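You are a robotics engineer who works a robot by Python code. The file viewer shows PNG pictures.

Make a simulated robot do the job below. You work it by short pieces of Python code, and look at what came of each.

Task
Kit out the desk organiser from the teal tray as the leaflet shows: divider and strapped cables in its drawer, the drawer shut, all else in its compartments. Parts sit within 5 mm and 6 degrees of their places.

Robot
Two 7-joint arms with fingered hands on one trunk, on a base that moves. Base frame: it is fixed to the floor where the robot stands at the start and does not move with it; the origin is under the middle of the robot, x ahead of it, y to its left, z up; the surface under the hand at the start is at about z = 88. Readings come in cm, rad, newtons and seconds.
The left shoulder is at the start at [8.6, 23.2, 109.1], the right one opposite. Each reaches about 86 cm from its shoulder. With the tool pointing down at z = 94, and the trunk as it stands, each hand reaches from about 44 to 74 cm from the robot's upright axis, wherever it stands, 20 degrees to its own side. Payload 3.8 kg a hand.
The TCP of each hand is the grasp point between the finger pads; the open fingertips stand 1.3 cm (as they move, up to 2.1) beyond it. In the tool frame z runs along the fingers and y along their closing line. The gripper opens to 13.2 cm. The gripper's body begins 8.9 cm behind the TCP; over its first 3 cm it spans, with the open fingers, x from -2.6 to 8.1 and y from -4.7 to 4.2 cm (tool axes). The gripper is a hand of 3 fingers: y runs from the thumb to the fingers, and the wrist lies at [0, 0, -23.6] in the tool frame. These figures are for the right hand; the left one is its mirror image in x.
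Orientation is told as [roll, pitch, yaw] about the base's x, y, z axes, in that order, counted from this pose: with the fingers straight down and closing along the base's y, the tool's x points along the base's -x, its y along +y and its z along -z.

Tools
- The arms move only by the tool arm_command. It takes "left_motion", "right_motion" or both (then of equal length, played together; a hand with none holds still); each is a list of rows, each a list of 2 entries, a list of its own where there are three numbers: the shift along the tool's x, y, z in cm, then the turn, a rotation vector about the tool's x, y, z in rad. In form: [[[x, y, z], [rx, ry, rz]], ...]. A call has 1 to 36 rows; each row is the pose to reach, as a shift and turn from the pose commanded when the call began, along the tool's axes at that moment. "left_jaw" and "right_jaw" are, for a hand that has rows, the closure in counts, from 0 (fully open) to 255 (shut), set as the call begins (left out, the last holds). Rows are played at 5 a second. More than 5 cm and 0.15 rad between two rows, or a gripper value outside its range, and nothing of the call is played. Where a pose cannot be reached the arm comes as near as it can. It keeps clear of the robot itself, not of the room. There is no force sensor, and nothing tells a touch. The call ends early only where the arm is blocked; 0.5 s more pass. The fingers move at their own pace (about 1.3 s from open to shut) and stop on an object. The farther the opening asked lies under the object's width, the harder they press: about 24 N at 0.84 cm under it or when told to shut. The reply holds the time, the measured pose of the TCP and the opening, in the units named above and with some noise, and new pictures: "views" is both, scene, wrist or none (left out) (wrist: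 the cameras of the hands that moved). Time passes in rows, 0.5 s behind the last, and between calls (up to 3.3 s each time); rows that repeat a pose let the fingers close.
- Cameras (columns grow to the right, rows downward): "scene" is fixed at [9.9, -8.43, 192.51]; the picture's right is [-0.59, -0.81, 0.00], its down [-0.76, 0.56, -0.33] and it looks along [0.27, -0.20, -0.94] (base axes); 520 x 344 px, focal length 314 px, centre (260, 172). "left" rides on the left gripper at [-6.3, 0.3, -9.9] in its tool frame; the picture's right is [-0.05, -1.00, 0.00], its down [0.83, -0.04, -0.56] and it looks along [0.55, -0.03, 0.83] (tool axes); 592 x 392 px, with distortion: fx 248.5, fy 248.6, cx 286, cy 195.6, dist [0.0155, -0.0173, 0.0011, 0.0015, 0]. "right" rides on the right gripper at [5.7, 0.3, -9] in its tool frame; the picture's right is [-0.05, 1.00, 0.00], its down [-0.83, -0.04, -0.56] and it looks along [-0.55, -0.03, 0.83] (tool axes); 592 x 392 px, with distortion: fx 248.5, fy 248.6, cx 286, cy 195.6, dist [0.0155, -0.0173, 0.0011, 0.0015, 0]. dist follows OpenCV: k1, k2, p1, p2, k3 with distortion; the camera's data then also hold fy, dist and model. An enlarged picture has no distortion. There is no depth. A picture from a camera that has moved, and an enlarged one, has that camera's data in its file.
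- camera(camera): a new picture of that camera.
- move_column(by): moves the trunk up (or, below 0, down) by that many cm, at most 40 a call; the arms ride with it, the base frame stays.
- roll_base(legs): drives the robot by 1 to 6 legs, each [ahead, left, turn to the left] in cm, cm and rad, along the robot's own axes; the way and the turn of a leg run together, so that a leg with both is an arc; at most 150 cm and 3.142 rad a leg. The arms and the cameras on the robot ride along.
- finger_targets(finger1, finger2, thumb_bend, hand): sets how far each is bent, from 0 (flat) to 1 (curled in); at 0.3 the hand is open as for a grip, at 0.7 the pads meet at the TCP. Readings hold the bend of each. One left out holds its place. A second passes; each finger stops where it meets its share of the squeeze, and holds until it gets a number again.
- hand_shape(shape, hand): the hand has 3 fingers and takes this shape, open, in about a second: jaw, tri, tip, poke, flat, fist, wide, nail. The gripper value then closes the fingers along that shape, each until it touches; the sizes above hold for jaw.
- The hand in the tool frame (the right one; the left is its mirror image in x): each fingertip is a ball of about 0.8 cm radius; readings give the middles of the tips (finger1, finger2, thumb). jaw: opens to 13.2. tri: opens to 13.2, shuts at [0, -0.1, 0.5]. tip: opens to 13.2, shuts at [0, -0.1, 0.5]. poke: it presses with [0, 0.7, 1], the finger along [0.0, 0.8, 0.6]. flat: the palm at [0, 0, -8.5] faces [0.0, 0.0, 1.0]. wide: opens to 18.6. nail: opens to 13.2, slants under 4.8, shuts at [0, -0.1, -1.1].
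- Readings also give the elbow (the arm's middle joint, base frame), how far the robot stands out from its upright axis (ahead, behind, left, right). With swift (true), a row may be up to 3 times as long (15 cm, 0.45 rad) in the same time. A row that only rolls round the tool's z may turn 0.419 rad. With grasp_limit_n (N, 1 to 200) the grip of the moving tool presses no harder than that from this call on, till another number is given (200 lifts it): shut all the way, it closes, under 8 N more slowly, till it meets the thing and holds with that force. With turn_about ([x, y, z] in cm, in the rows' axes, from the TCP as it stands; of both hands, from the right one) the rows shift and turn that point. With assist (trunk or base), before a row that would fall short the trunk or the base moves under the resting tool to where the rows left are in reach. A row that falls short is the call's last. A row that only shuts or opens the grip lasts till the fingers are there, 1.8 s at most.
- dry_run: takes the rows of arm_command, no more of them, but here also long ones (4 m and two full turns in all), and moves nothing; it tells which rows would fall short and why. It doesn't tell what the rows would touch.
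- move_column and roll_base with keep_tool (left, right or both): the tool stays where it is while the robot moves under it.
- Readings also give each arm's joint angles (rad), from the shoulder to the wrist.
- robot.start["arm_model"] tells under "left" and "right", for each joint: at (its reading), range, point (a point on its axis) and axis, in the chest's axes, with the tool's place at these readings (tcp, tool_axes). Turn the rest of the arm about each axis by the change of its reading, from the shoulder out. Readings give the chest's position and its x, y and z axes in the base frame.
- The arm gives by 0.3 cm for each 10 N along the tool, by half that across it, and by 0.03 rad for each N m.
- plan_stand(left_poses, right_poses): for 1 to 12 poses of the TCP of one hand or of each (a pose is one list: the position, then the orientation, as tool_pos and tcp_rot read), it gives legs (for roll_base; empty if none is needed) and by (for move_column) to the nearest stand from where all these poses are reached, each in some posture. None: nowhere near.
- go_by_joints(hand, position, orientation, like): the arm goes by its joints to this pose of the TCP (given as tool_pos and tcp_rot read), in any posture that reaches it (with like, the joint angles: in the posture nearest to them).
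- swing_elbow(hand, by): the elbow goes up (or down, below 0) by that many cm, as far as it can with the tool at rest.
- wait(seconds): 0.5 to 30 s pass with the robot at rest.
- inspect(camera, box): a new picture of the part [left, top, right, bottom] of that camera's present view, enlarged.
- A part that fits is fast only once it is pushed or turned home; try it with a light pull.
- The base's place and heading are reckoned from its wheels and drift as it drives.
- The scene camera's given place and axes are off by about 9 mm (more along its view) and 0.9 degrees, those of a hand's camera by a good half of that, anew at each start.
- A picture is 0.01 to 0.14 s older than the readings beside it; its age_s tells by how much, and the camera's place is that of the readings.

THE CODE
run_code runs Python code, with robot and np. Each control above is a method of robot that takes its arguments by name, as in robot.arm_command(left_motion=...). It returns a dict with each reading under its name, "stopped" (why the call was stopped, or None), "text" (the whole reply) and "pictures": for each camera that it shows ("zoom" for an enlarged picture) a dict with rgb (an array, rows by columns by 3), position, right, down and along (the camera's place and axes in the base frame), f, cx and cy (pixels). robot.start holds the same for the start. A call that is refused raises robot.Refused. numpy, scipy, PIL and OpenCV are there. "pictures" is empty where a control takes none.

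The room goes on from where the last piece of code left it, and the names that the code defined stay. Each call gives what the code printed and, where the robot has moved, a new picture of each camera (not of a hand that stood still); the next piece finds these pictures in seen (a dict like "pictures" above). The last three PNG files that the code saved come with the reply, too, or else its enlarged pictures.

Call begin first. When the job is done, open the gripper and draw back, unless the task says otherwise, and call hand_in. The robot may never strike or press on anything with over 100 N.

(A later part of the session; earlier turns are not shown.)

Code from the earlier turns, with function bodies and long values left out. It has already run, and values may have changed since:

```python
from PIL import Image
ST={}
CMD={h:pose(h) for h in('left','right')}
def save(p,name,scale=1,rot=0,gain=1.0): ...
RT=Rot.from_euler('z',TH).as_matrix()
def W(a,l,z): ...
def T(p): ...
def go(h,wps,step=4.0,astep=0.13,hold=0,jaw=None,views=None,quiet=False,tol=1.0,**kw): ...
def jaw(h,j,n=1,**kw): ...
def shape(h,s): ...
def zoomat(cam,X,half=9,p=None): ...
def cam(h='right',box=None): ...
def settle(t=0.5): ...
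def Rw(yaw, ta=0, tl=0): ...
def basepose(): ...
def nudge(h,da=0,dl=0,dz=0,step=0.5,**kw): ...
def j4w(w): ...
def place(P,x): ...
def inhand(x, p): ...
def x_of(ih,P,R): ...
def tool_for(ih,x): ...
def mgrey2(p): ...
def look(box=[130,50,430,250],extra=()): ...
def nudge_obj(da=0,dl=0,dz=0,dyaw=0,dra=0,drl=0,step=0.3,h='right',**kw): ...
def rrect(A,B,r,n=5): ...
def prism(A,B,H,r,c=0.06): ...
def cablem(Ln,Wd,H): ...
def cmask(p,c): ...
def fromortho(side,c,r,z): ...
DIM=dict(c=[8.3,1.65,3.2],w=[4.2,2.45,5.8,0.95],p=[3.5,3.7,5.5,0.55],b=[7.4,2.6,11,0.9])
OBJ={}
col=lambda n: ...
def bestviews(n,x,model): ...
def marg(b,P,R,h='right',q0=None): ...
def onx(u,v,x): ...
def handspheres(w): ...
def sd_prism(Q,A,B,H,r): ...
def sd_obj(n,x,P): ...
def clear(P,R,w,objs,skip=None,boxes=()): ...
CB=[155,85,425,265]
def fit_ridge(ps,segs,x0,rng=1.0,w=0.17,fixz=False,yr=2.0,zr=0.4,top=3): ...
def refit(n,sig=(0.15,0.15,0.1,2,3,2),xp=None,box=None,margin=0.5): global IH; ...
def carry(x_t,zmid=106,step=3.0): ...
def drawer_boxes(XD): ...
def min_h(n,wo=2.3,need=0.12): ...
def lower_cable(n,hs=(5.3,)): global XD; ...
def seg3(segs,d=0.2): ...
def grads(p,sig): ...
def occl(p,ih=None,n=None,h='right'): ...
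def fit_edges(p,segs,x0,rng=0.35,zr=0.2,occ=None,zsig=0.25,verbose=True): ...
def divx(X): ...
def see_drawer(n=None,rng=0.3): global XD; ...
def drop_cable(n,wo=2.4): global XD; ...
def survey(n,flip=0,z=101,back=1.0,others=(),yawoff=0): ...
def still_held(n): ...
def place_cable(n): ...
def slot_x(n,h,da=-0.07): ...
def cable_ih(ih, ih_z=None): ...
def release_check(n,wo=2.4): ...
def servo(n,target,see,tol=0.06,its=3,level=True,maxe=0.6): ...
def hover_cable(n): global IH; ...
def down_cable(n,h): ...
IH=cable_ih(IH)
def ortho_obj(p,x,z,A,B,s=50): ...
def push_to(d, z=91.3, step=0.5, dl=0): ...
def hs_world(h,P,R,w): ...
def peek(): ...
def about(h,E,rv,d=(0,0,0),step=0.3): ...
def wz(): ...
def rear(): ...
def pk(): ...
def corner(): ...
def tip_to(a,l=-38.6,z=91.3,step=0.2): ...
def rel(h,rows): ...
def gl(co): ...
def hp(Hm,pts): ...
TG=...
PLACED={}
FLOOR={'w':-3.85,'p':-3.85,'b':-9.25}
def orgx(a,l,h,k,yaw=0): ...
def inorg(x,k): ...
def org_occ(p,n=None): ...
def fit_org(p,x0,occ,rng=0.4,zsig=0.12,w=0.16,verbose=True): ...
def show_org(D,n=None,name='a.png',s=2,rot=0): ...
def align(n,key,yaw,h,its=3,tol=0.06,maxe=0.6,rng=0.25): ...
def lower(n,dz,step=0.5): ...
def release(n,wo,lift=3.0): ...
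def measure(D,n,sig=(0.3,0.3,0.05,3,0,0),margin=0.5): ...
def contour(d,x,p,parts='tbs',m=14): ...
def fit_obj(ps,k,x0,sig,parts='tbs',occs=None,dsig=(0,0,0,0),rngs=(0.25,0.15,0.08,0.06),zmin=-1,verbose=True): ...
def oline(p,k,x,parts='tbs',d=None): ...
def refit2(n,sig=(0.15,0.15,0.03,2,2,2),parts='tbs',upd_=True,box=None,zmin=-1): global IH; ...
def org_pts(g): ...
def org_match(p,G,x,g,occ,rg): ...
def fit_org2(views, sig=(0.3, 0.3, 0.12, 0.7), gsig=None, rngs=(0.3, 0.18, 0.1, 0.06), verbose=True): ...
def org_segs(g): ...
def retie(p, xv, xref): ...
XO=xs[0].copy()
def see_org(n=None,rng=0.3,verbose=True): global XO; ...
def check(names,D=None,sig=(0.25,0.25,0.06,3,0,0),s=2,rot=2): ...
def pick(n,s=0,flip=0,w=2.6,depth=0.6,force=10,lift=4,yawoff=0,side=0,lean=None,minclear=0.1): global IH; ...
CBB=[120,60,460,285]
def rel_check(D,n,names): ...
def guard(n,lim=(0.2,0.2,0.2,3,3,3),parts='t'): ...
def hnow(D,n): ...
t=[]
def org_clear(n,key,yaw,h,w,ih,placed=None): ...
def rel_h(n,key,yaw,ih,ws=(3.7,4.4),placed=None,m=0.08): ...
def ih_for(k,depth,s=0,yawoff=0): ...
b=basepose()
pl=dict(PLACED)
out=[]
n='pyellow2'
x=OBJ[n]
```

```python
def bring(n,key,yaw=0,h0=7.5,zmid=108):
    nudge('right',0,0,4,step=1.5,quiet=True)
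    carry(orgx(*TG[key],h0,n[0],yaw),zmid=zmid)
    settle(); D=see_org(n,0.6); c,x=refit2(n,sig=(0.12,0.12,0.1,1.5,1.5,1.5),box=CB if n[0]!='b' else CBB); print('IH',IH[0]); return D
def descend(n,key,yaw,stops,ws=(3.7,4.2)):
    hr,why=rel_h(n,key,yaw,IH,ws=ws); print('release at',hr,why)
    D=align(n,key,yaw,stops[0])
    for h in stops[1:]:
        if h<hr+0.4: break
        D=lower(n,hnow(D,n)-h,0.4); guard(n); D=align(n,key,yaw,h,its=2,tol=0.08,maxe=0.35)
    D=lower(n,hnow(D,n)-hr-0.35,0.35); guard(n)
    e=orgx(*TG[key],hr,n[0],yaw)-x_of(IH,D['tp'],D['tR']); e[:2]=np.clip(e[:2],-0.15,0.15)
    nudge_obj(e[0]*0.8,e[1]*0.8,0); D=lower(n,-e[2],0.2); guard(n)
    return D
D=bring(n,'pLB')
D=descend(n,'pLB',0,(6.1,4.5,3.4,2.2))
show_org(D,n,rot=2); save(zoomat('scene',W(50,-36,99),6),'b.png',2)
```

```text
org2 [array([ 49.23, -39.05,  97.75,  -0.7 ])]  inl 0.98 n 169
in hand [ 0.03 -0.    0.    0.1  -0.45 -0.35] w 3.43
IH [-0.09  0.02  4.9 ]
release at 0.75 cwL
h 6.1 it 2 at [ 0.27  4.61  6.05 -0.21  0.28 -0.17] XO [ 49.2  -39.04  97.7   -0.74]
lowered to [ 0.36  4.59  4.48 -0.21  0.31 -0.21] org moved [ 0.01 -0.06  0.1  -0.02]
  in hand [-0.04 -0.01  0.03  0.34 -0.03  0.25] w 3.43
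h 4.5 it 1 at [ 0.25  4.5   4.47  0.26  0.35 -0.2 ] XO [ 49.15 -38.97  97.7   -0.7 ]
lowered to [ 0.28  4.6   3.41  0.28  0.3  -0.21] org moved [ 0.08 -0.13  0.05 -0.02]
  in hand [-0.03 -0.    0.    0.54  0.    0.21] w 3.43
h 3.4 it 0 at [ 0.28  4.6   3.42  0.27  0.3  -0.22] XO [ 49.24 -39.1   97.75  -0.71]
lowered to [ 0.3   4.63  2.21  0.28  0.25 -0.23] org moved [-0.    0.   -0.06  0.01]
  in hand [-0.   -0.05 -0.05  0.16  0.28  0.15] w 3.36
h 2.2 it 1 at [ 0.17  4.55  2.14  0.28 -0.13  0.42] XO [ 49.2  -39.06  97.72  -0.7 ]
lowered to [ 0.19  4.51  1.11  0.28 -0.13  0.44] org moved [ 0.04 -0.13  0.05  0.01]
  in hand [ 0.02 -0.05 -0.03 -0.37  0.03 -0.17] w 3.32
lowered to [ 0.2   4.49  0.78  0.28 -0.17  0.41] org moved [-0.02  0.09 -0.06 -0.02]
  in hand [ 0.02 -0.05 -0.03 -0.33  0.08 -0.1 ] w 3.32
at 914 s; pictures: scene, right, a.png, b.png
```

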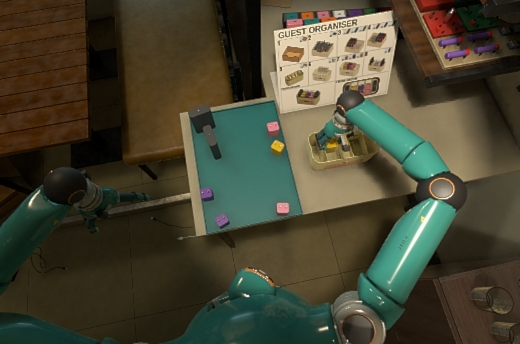

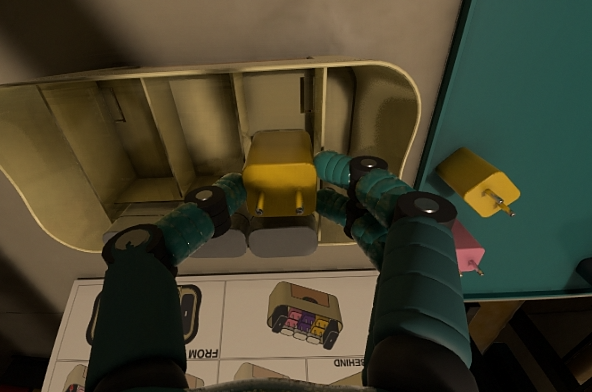

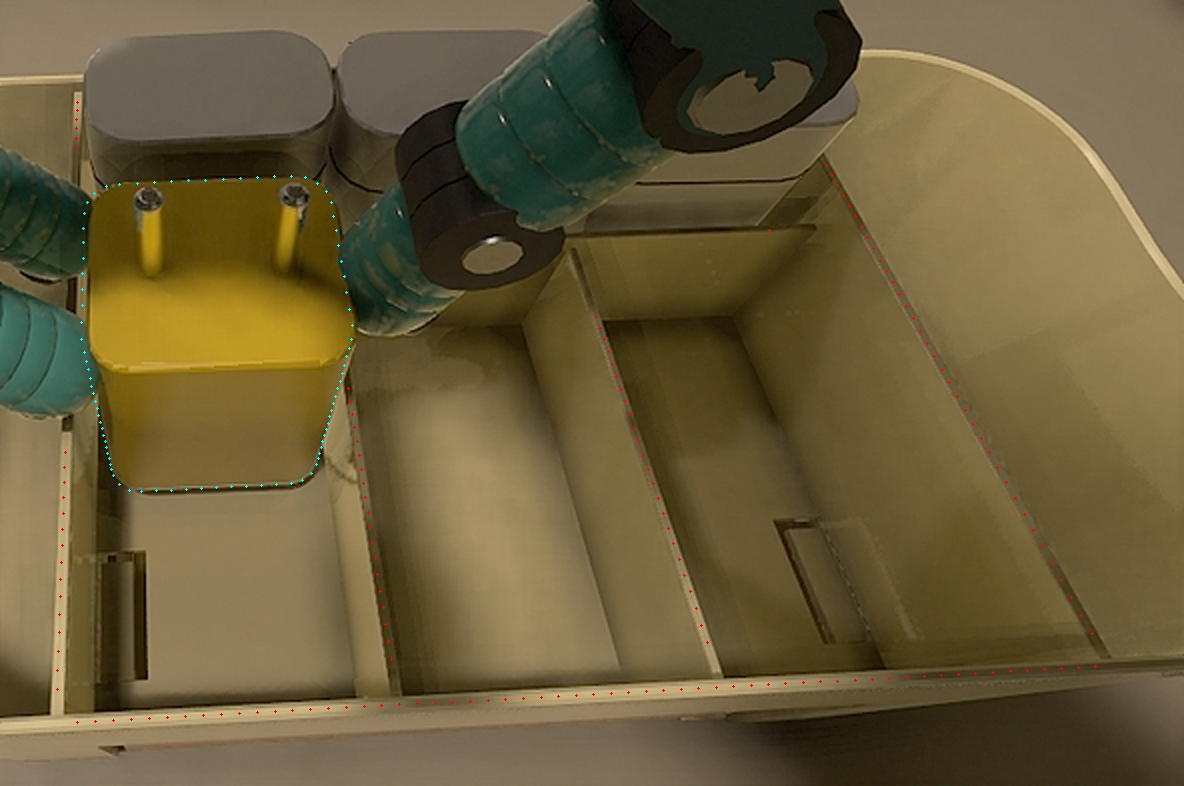

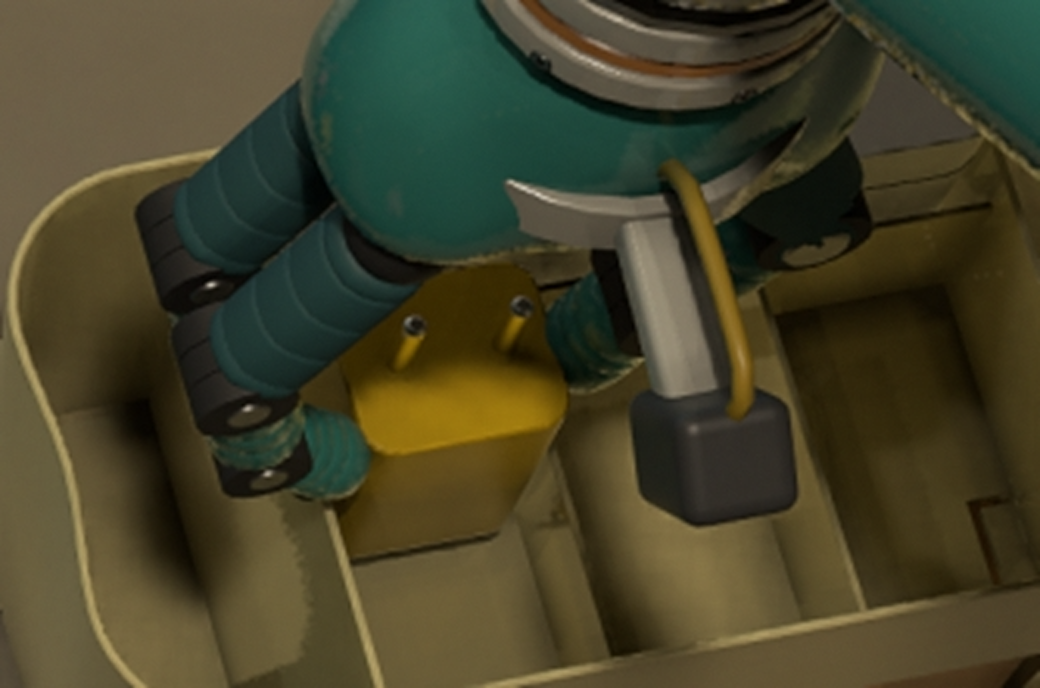

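```python
def finish(n,key,wo=4.25,yaw=0,names=None,lift=3.5):
    release(n,wo,lift)
    PLACED[n]=(*TG[key],yaw)
    go('right',[(place([[2.5,TG[key][1]*0.5,7.0 if n[0]!='b' else 8.5]],XO)[0],Rw(XO[3]),2.0)],jaw=j4w(11),quiet=True); settle()
    return check(names or list(PLACED))
D=finish(n,'pLB')
x=fit_obj(D,'p',orgx(*PLACED[n][:2],0,'p',PLACED[n][2]),(0.2,0.2,0.3,2,0,0)); print(inorg(x,'p'))
```

```text
wwhite1 stands at [  3.7   -4.4   -0.04 -91.36]
wwhite2 stands at [ 3.79  4.4   0.01 91.29]
wwhite3 stands at [  3.7    0.09  -0.01 -90.86]
pyellow2 stands at [ 0.17  4.47  0.07 -0.32]
obj [ 49.3  -34.64  93.9   -2.19   0.     0.  ] inl 0.97 n 143
[ 0.13  4.46  0.15 -1.39  0.    0.  ]
at 918 s; pictures: scene, right, a.png
```

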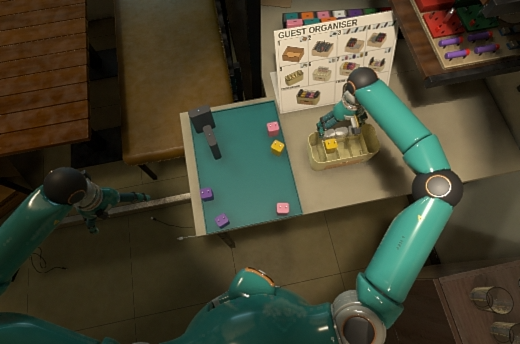

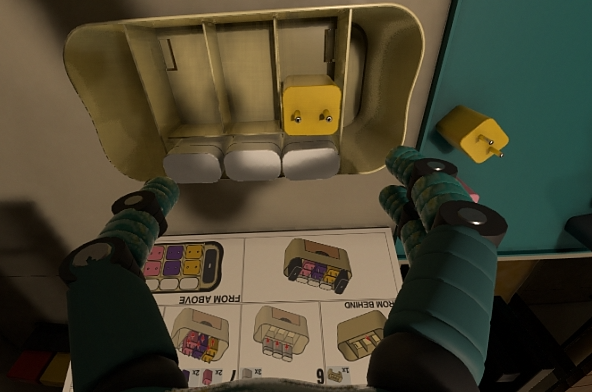

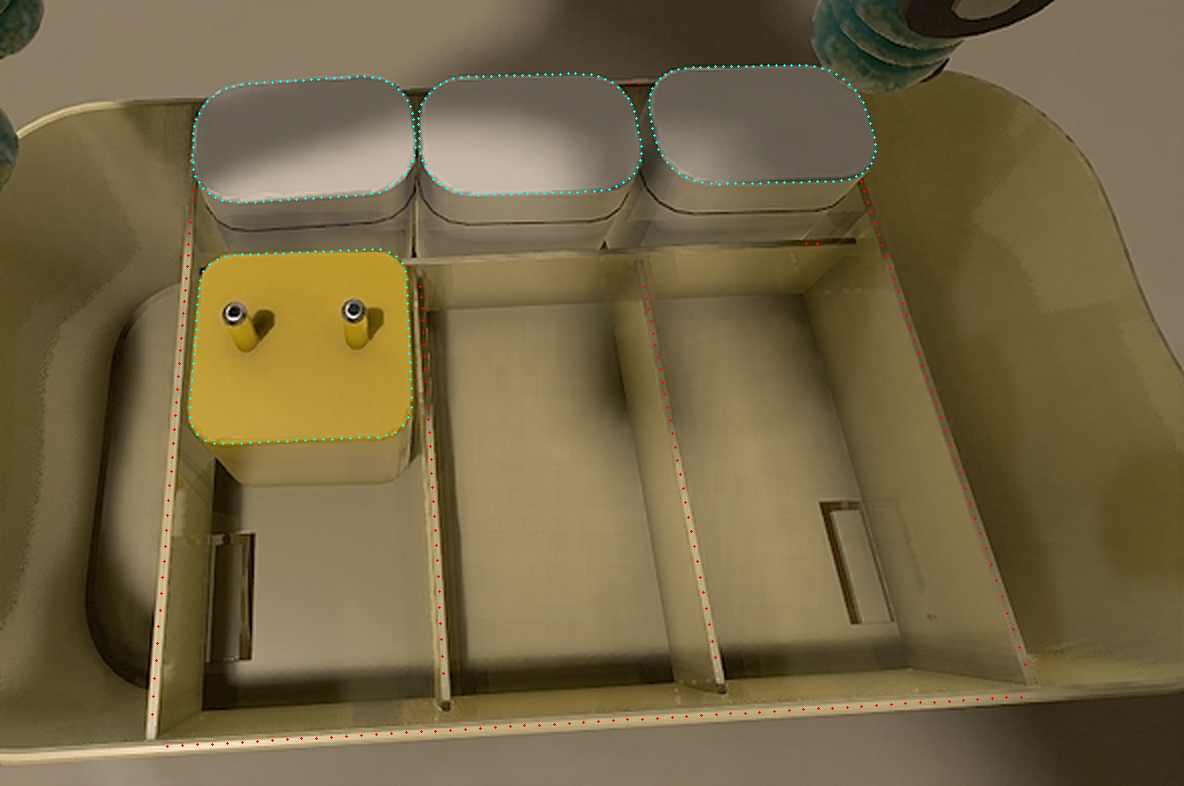

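```python
FLOOR['p']=-3.96
def fetch(n,w=5.2,depth=0.45,zz=107,**kw):
    x=OBJ[n]; p0,R0_=CMD['right']
    go('right',[(np.r_[p0[:2],max(p0[2],zz)],R0_,2.0),(W(x[0],x[1],zz),Rw(x[3]),3.5)],jaw=j4w(w),quiet=True)
    return pick(n,w=w,depth=depth,force=10,lift=3,**kw)
n='ppurple2'; x3=fetch(n); im0=np.array(Image.open('a.png'))
D=bring(n,'pMB')
D=descend(n,'pMB',0,(6.1,4.5,3.3))
save(im0,'c.png'); show_org(D,n,rot=2); save(zoomat('scene',W(50,-38,99),6),'b.png',2)
```

```text
clear (7.07, 'ppurple1') obj [33.38  5.46 88.54 20.28  0.    0.  ] inl 0.92 n 144
before grip [-0.13 -0.15  4.99] depth 0.33
now [-0.11 -0.14  4.82]
w 3.27 [[1.16, 2.43, 0.48], [-1.21, 2.44, 0.53], [-0.04, -2.42, 0.41]]
obj [33.43  5.51 91.29 19.99  0.06  1.65] inl 0.94 n 143
moved in hand [-0.08  0.07 -0.06  0.24  0.07  1.69] IH [-0.06 -0.04  4.88] depth 0.44
org2 [array([ 49.17, -38.96,  97.86,  -0.72])]  inl 0.99 n 162
in hand [ 0.04  0.    0.08 -0.14 -0.23 -0.99] w 3.23
IH [-0.11 -0.04  4.8 ]
release at 2.1 pyellow2
h 6.1 it 2 at [ 0.23 -0.03  6.08 -0.12  0.08 -0.03] XO [ 49.17 -39.03  97.74  -0.66]
lowered to [ 0.22 -0.07  4.47 -0.06  0.1   0.02] org moved [ 0.06 -0.08  0.1  -0.04]
  in hand [-0.01  0.    0.01 -0.08 -0.09  0.01] w 3.23
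h 4.5 it 0 at [ 0.23 -0.07  4.47 -0.07  0.1   0.02] XO [ 49.23 -39.11  97.84  -0.69]
lowered to [ 0.24 -0.03  3.36 -0.07  0.14 -0.02] org moved [-0.05  0.05 -0.07 -0.03]
  in hand [-0.01  0.    0.01  0.03 -0.04  0.05] w 3.23
h 3.3 it 0 at [ 0.23 -0.03  3.37 -0.06  0.14 -0.02] XO [ 49.18 -39.06  97.76  -0.74]
lowered to [ 0.26 -0.06  2.43 -0.05  0.11 -0.01] org moved [-0.03 -0.01  0.1  -0.03]
  in hand [-0.01  0.    0.    0.1  -0.    0.04] w 3.23
lowered to [ 0.28  0.03  2.13 -0.04  0.15 -0.  ] org moved [-0.1   0.01 -0.14  0.02]
  in hand [-0.01  0.    0.    0.07 -0.07  0.08] w 3.23
at 949 s; pictures: scene, right, c.png, a.png, b.png
```

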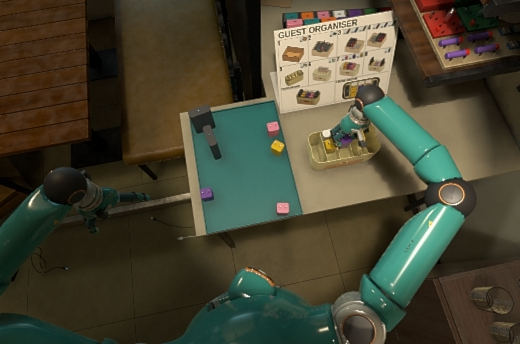

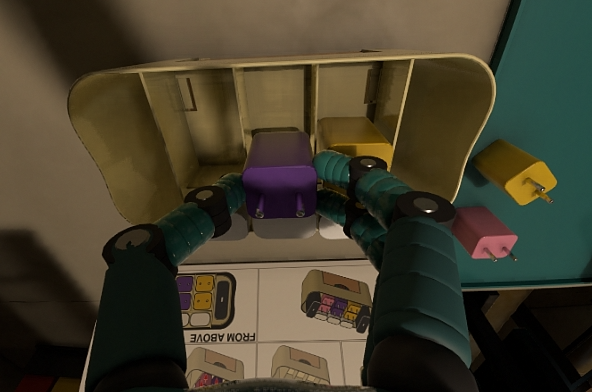

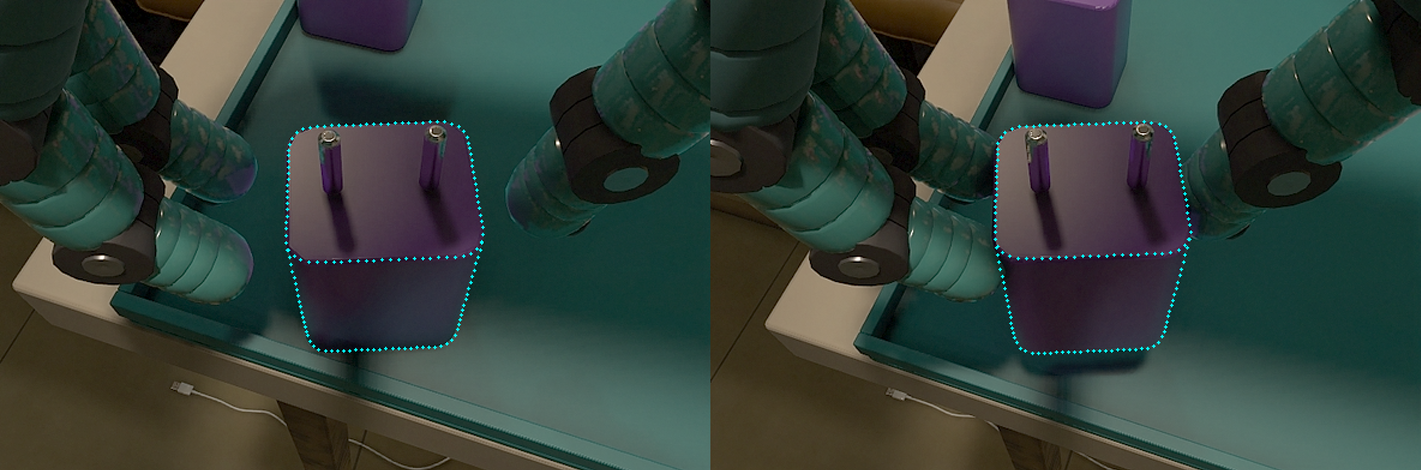

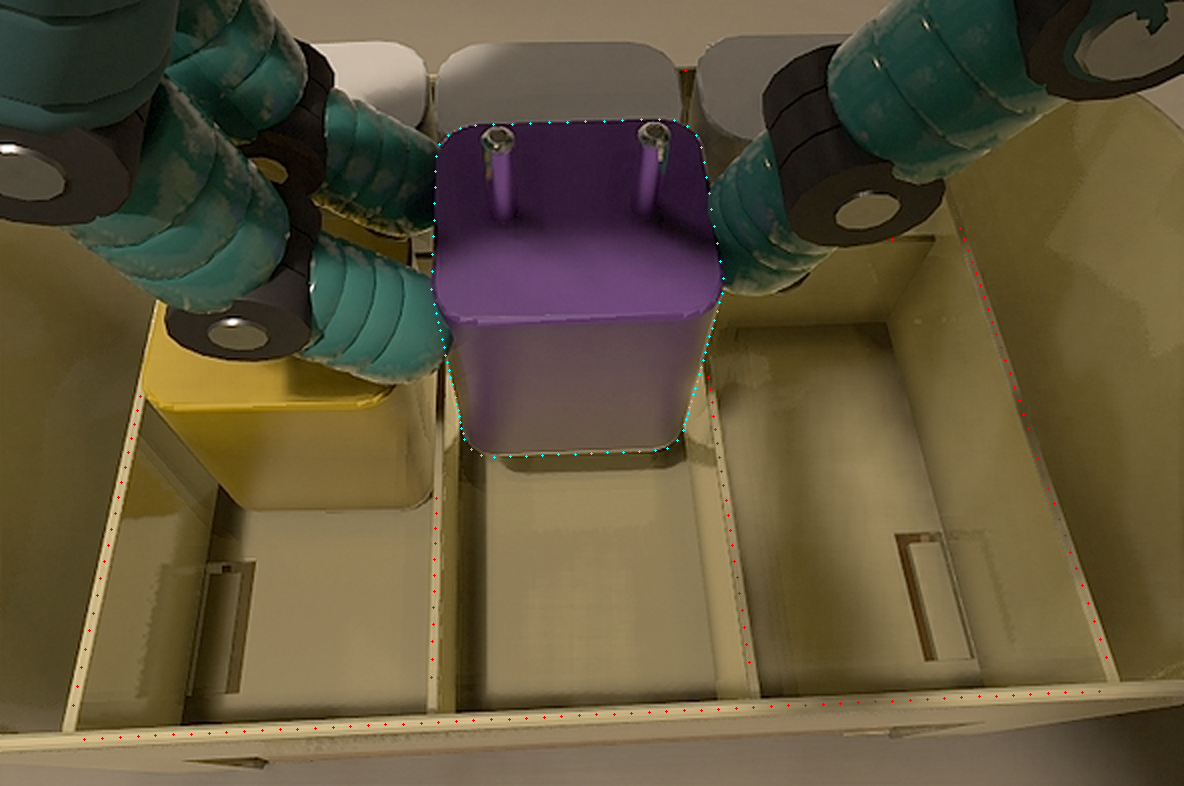

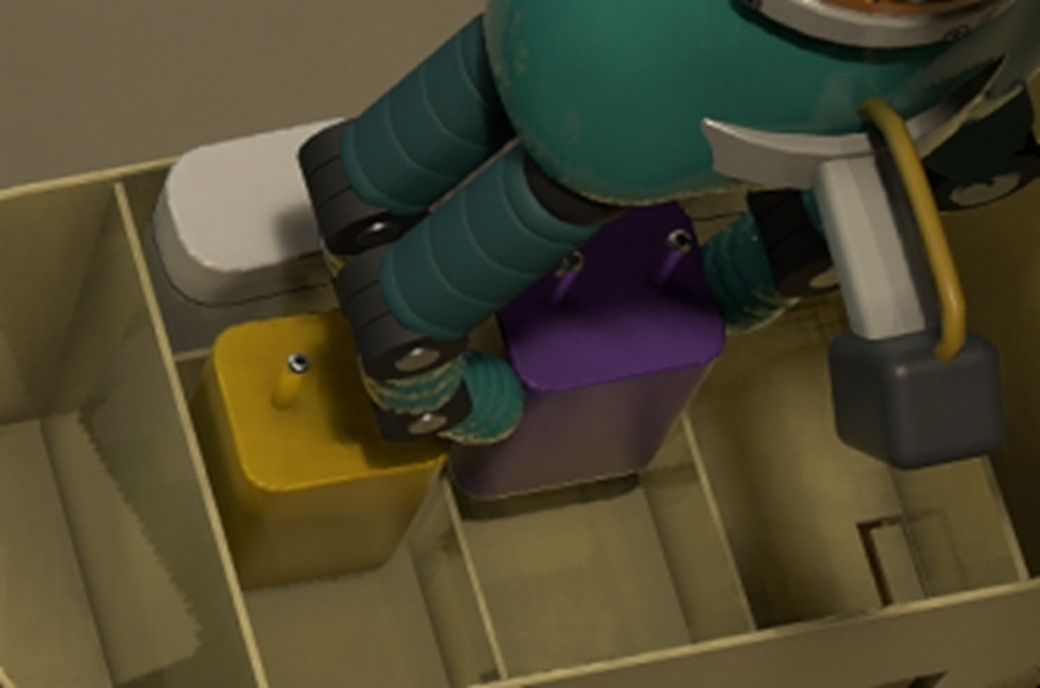

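```python
for a_ in (0.14,0.2,0.26,0.32):
    TG['t']=(a_,0.0); print(a_,[(h,org_clear(n,'t',0,h,3.4,IH)[0],org_clear(n,'t',0,h,4.15,IH)[0]) for h in (1.6,1.7,1.8,1.9,2.1)])
print(ST['right_fingertips'])
```

```text
0.14 [(1.6, -0.08, -0.09), (1.7, -0.04, -0.09), (1.8, 0.01, -0.08), (1.9, 0.04, -0.06), (2.1, 0.1, 0.01)]
0.2 [(1.6, -0.02, -0.03), (1.7, 0.01, -0.03), (1.8, 0.06, -0.02), (1.9, 0.09, -0.01), (2.1, 0.15, 0.06)]
0.26 [(1.6, 0.04, 0.02), (1.7, 0.07, 0.03), (1.8, 0.11, 0.03), (1.9, 0.15, 0.05), (2.1, 0.2, 0.12)]
0.32 [(1.6, 0.09, 0.03), (1.7, 0.12, 0.09), (1.8, 0.16, 0.09), (1.9, 0.2, 0.11), (2.1, 0.25, 0.17)]
[[1.16, 2.43, 0.48], [-1.21, 2.44, 0.53], [-0.04, -2.42, 0.41]]
at 949 s; pictures: none, as the robot has not moved
```

```python
nudge_obj(0.02,0,0); D=lower(n,0.33,0.15); guard(n)
D=finish(n,'pMB',wo=4.15,names=['pyellow2',n,'wwhite3'])
```

```text
lowered to [ 0.2   0.02  1.79 -0.07  0.06 -0.07] org moved [ 0.22 -0.08  0.05  0.04]
  in hand [ 0.01  0.01 -0.01  0.   -0.02 -0.06] w 3.23
pyellow2 stands at [ 0.14  4.51  0.02 -0.26]
ppurple2 stands at [-0.01 -0.09  0.07 -3.42]
wwhite3 stands at [  3.66   0.09  -0.01 -91.32]
at 955 s; pictures: scene, right, a.png
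```

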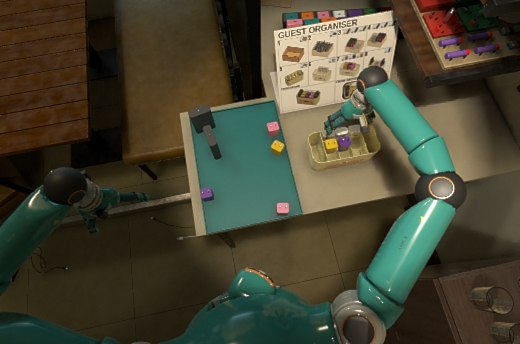

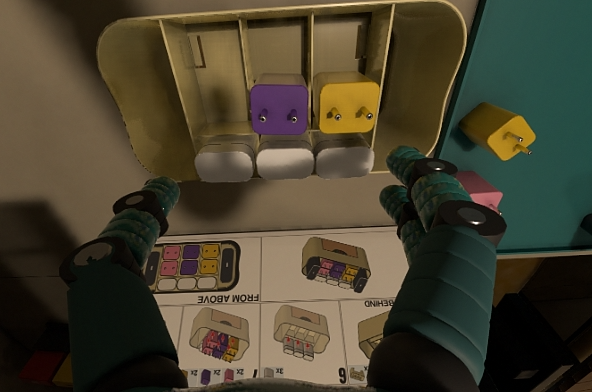

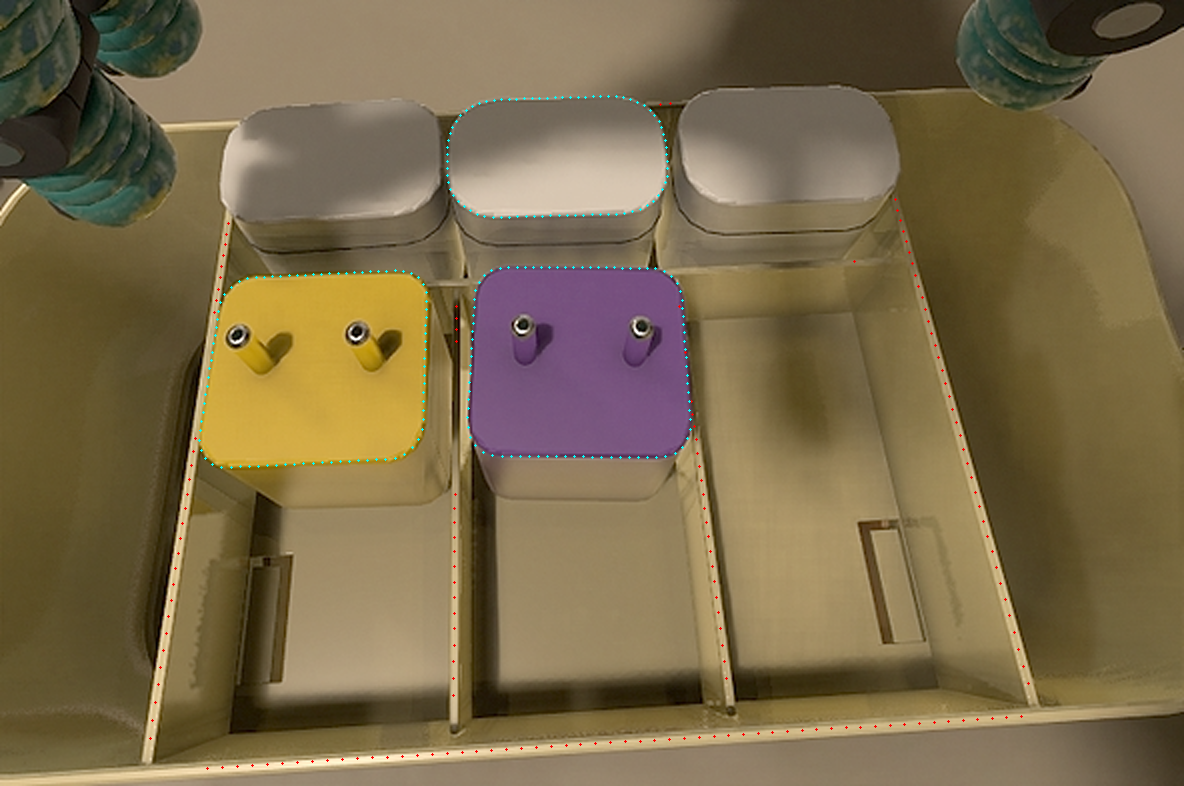

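```python
TG['pLF']=(-3.38,4.54)
n='pyellow1'
p0,R0_=CMD['right']; go('right',[(np.r_[p0[:2],107],R0_,2.0)],quiet=True)
a=survey(n,z=103,back=0.0,others=('ppink1',))
x3=fetch(n,zz=103); im0=np.array(Image.open('a.png'))
D=bring(n,'pLF')
D=descend(n,'pLF',0,(5.3,4.4,3.3,2.0))
save(im0,'c.png'); show_org(D,n,rot=2); save(zoomat('scene',W(48,-36,99),6),'b.png',2)
```

```text
fit [ 54.79 -18.07  88.48 -42.88   0.     0.  ] inl 0.70 n 344
fit [ 62.51 -18.13  88.48   0.22   0.     0.  ] inl 0.63 n 285
clear (1.75, 'ppink1') obj [ 54.7  -18.    88.49 -42.64   0.     0.  ] inl 0.94 n 144
before grip [ 0.   -0.02  4.97] depth 0.35
w 3.27 [[1.26, 2.43, 0.55], [-1.23, 2.3, 0.51], [-0.04, -2.6, 0.35]]
obj [ 54.58 -18.19  91.46 -41.98   0.77  -0.31] inl 0.94 n 142
moved in hand [-0.05 -0.1  -0.06  0.12  0.77 -0.37] IH [-0.03 -0.13  5.03] depth 0.29
org2 [array([ 49.25, -39.03,  97.72,  -0.75])]  inl 0.98 n 129
in hand [-0.   -0.03  0.01 -0.28 -0.48  0.11] w 3.24
IH [-0.03 -0.16  5.02]
release at 0.5 cwL
h 5.3 it 2 at [-3.43  4.57  5.25  0.2  -0.02 -0.07] XO [ 49.24 -39.04  97.75  -0.73]
lowered to [-3.39  4.56  4.43  0.24  0.   -0.05] org moved [ 0.01 -0.02 -0.04  0.01]
  in hand [-0.02  0.01 -0.02 -0.04 -0.05  0.35] w 3.24
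h 4.4 it 0 at [-3.4   4.57  4.44  0.22  0.   -0.05] XO [ 49.26 -39.07  97.7   -0.7 ]
lowered to [-3.4   4.53  3.32  0.27  0.01 -0.04] org moved [-0.02  0.11  0.01 -0.06]
  in hand [-0.    0.    0.02 -0.26 -0.06 -0.02] w 3.24
h 3.3 it 0 at [-3.4   4.53  3.33  0.27  0.01 -0.04] XO [ 49.23 -38.96  97.72  -0.76]
lowered to [-3.38  4.53  1.94  0.27 -0.03 -0.03] org moved [-0.02 -0.1   0.04 -0.02]
  in hand [ 0.01  0.    0.01 -0.04 -0.06 -0.05] w 3.24
h 2.0 it 0 at [-3.38  4.53  1.95  0.24 -0.03 -0.03] XO [ 49.22 -39.06  97.75  -0.76]
lowered to [-3.34  4.53  0.83  0.32  0.01 -0.04] org moved [ 0.03  0.01 -0.02 -0.08]
  in hand [-0.01 -0.01  0.01  0.09 -0.19  0.09] w 3.24
lowered to [-3.41  4.63  0.54  0.35 -0.04 -0.03] org moved [-0.01 -0.06  0.04 -0.05]
  in hand [-0.01 -0.01  0.02 -0.02 -0.15  0.09] w 3.24
at 987 s; pictures: scene, right, c.png, a.png, b.png
```

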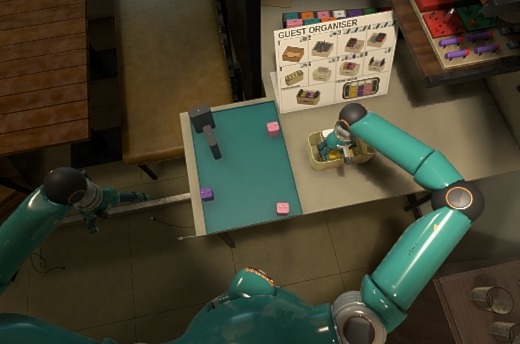

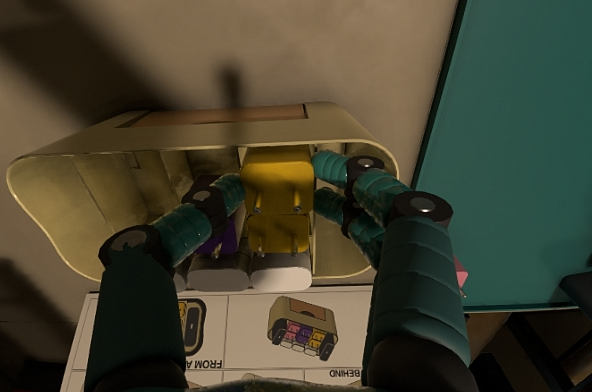

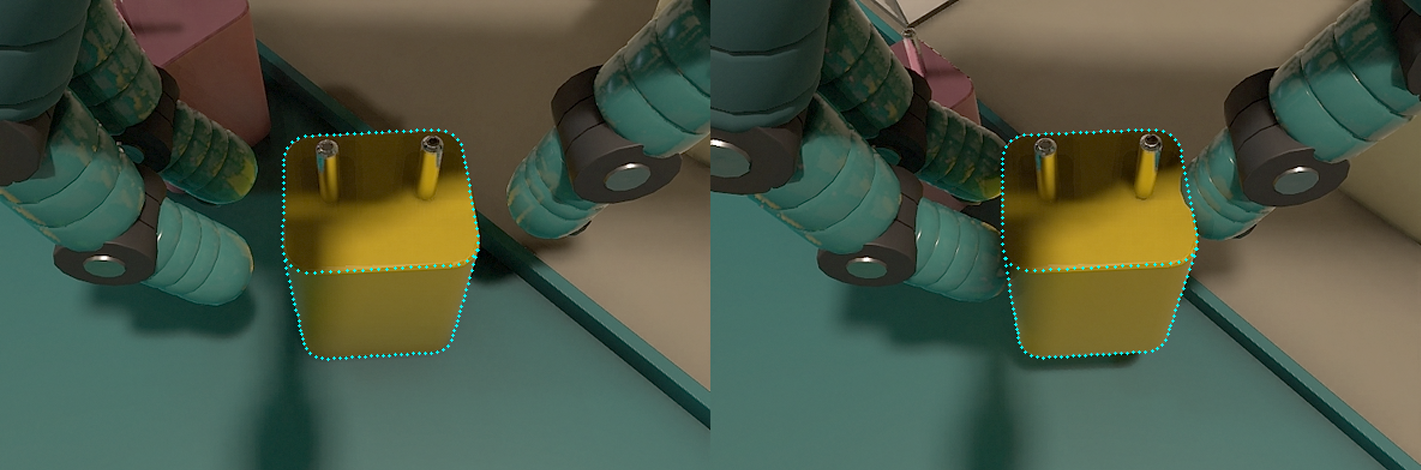

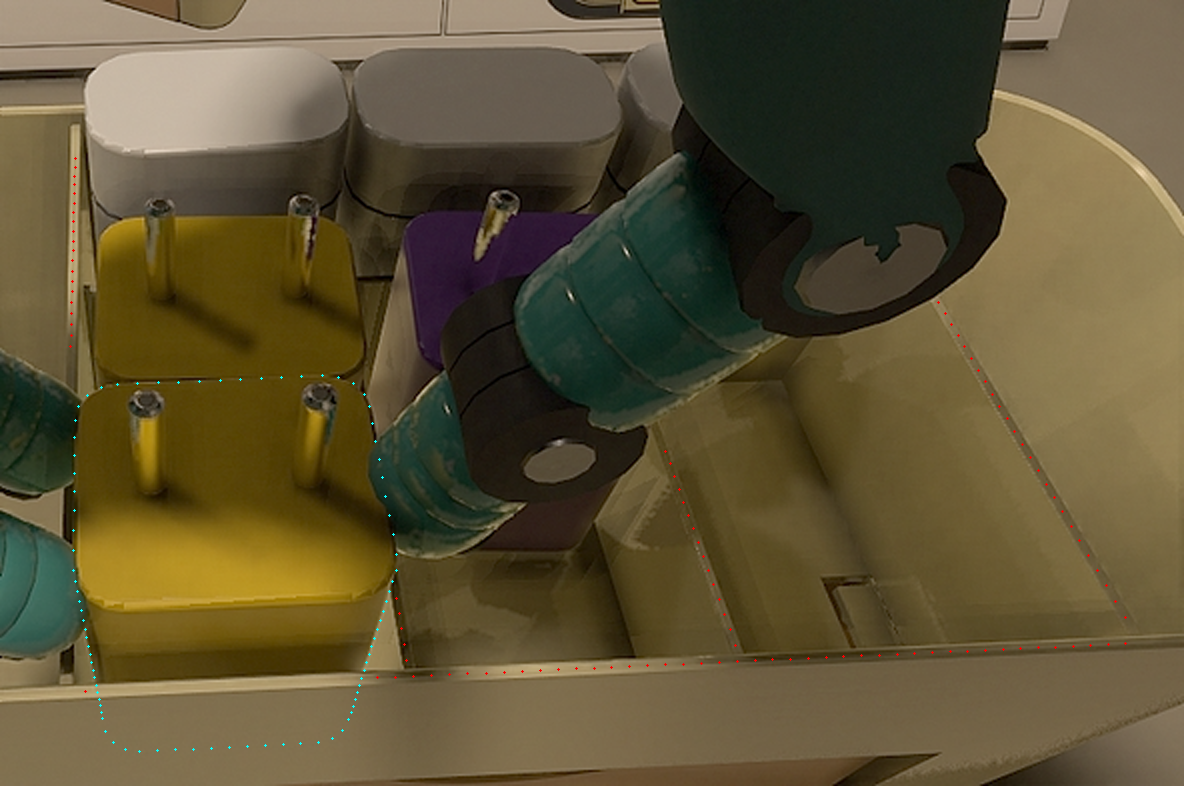

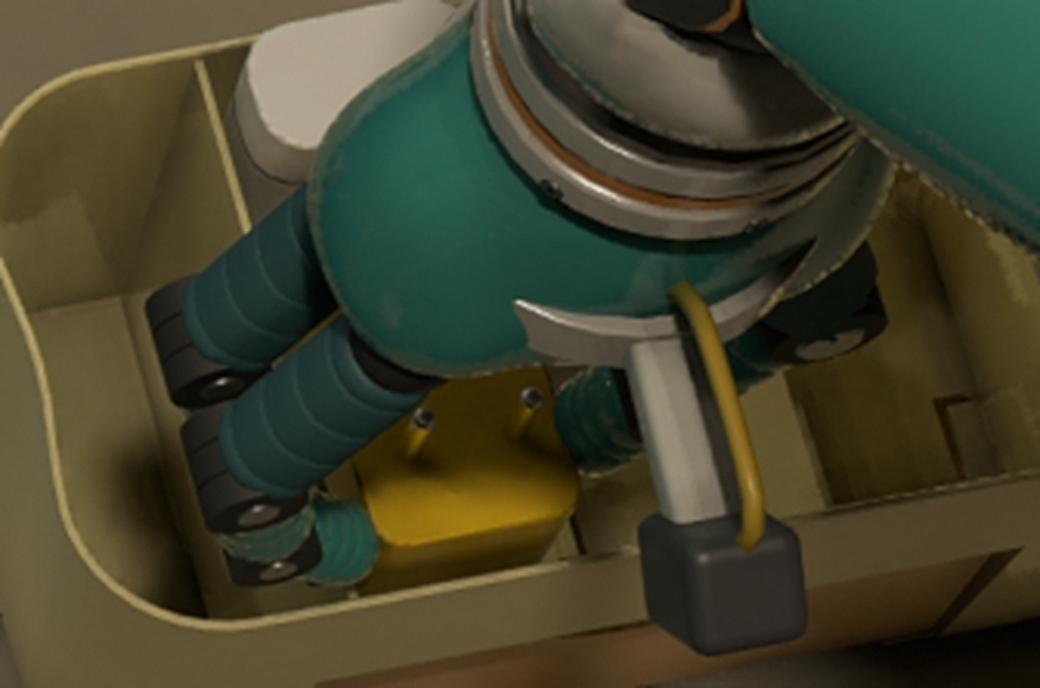

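```python
nudge_obj(0.05,-0.05,0)
D=finish(n,'pLF',wo=4.2,names=['pyellow2',n,'ppurple2']); imc=np.array(Image.open('a.png'))
n='ppurple1'
p0,R0_=CMD['right']; go('right',[(np.r_[p0[:2],107],R0_,2.0),(W(43,-10,107),Rw(0),4.0)],quiet=True)
a=survey(n,z=103,back=0.0)
x3=fetch(n,zz=103,depth=0.38); im0=np.array(Image.open('a.png'))
TG['pMF']=(-3.56,0.0)
D=bring(n,'pMF')
D=align(n,'pMF',0,5.3)
save(imc,'c.png'); save(im0,'b.png'); save(np.rot90(rel_check(D,n,['pyellow1']),2),'a.png')
```

```text
pyellow2 stands at [ 0.17  4.45  0.04 -0.64]
pyellow1 stands at [-3.45  4.56 -0.01  0.57]
ppurple2 stands at [ 0.01 -0.12  0.08 -3.63]
fit [43.38  9.03 88.48  0.1   0.    0.  ] inl 0.86 n 416
clear (11.84, 'bblack2') obj [43.35  8.99 88.52  0.14  0.    0.  ] inl 0.97 n 144
before grip [-0.02 -0.04  4.92] depth 0.40
w 3.26 [[1.2, 2.56, 0.49], [-1.16, 2.48, 0.63], [-0.06, -2.51, 0.37]]
obj [43.37  9.04 91.49 -0.36 -0.    0.86] inl 0.92 n 143
moved in hand [-0.03 -0.03 -0.04 -0.24 -0.01  0.89] IH [ 0.01 -0.07  4.96] depth 0.36
org2 [array([ 49.21, -39.16,  97.76,  -0.74])]  inl 0.99 n 82
in hand [ 0.18  0.01  0.01 -0.29  0.58 -1.82] w 3.4
IH [-0.17 -0.06  4.95]
h 5.3 it 2 at [-3.54  0.05  5.33 -0.16  0.18 -0.61] XO [ 49.15 -39.04  97.77  -0.83]
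pyellow1 [-3.43  4.67  0.    1.29]
held [-3.56  0.05  5.32 -0.08  0.09 -0.31]
at 1020 s; pictures: scene, right, c.png, b.png, a.png
```

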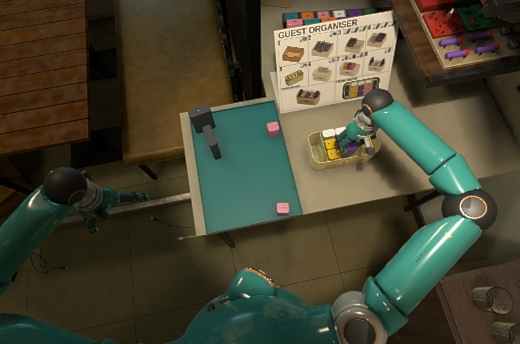

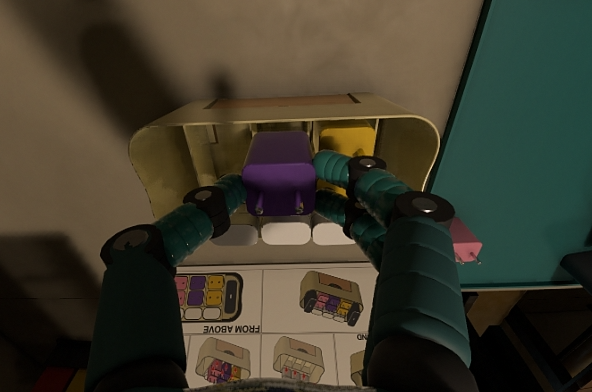

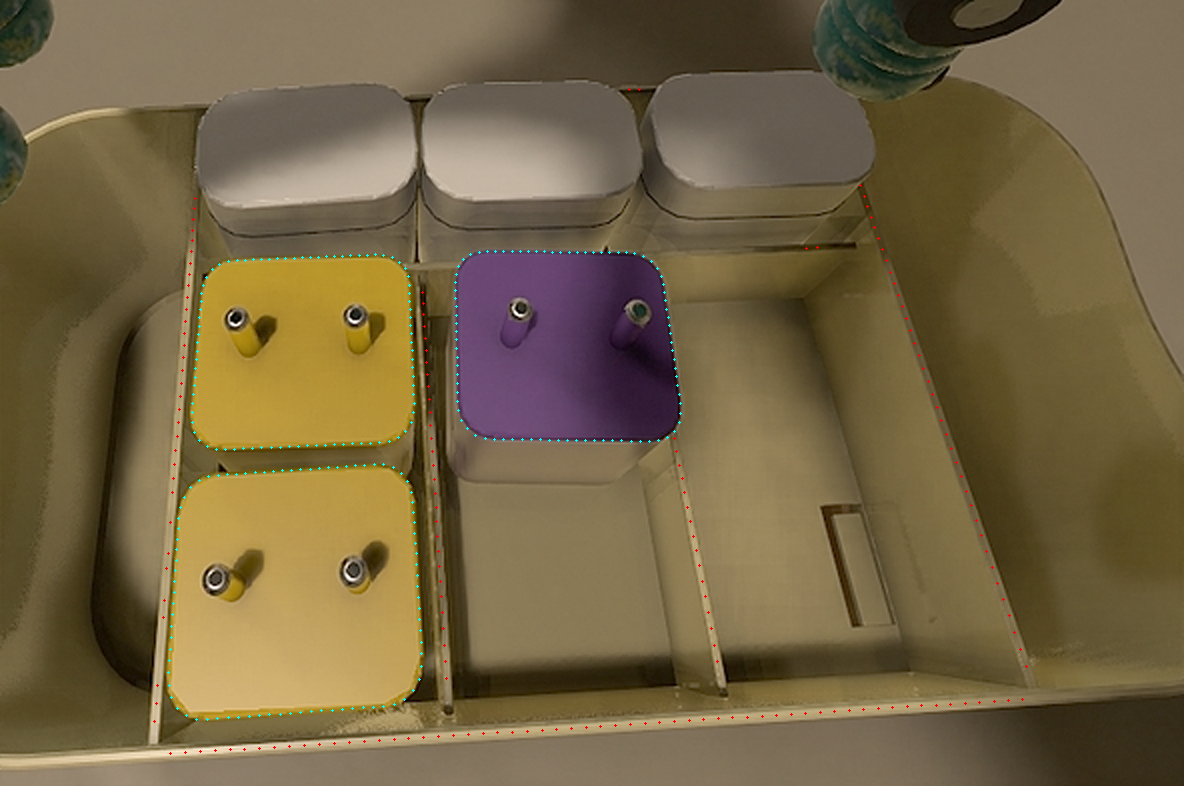

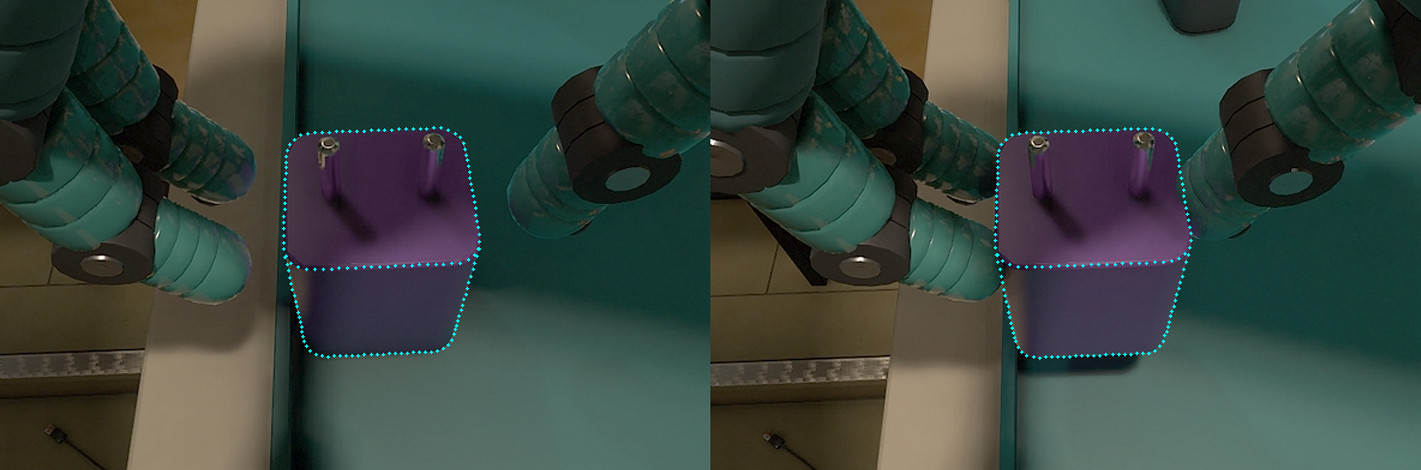

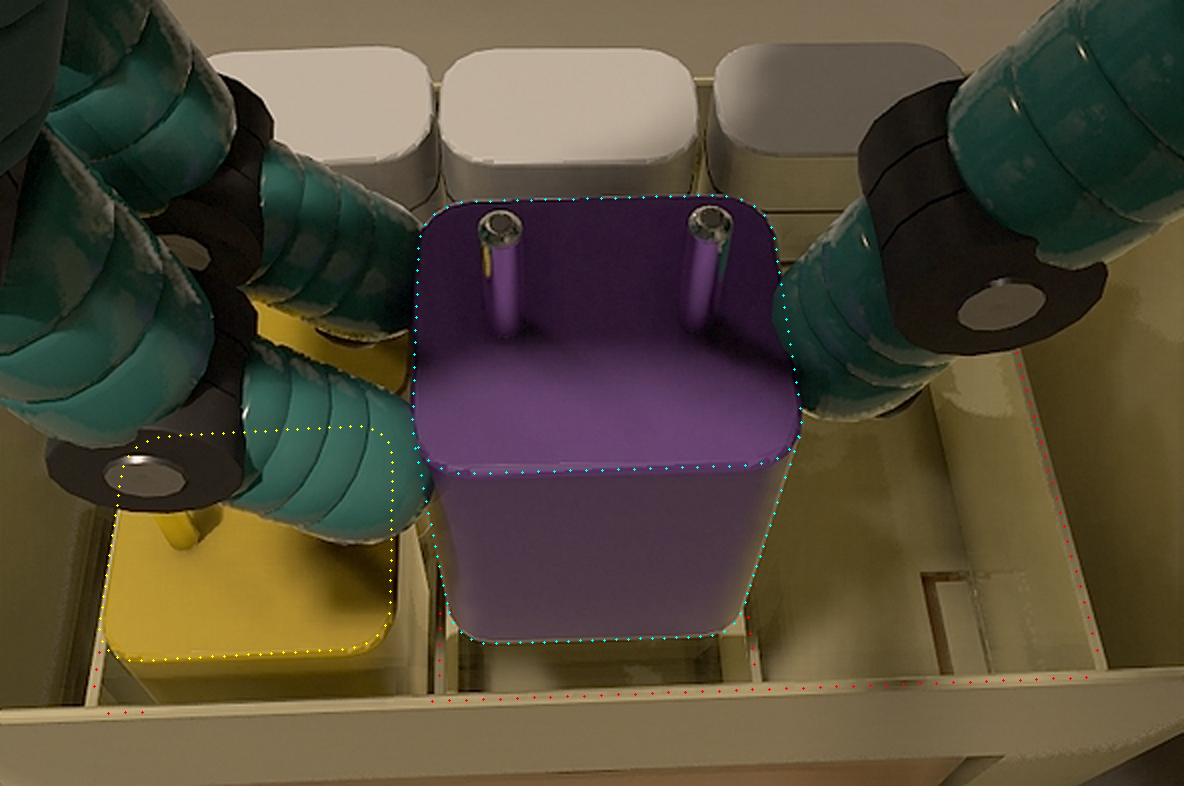

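```python
D=lower(n,0.9,0.25); guard(n)
D=lower(n,1.1,0.3); guard(n)
for a_ in (-3.55,-3.3,-3.1,-3.0):
    TG['t']=(a_,0.0); print(a_,[(h,org_clear(n,'t',0,h,3.4,IH)[0],org_clear(n,'t',0,h,4.15,IH)[0]) for h in (1.5,1.7,2.0,2.3,2.6)])
save(np.rot90(rel_check(D,n,['pyellow1']),2),'a.png'); save(zoomat('scene',W(48,-38,99),6),'b.png',2)
```

```text
lowered to [-3.38  0.03  4.59  0.31  0.13 -0.42] org moved [ 0.07 -0.03  0.03  0.07]
  in hand [-0.02  0.   -0.05  0.41 -0.06  0.48] w 3.34
lowered to [-3.44  0.05  3.46  0.37  0.23 -0.41] org moved [ 0.02 -0.03  0.05 -0.09]
  in hand [ 0.01 -0.01 -0.05  0.38 -0.16  0.46] w 3.35
-3.55 [(1.5, -0.11, -0.13), (1.7, -0.03, -0.13), (2.0, 0.07, -0.03), (2.3, 0.22, 0.04), (2.6, 0.35, 0.18)]
-3.3 [(1.5, 0.13, 0.05), (1.7, 0.19, 0.12), (2.0, 0.28, 0.19), (2.3, 0.41, 0.26), (2.6, 0.53, 0.38)]
-3.1 [(1.5, -0.03, -0.05), (1.7, 0.05, -0.04), (2.0, 0.15, 0.06), (2.3, 0.3, 0.13), (2.6, 0.43, 0.27)]
-3.0 [(1.5, -0.12, -0.15), (1.7, -0.03, -0.13), (2.0, 0.07, -0.03), (2.3, 0.24, 0.05), (2.6, 0.37, 0.19)]
pyellow1 [-3.42  4.64  0.    1.3 ]
held [-3.59  0.06  3.46  0.45  0.34  1.48]
at 1024 s; pictures: scene, right, a.png, b.png
```

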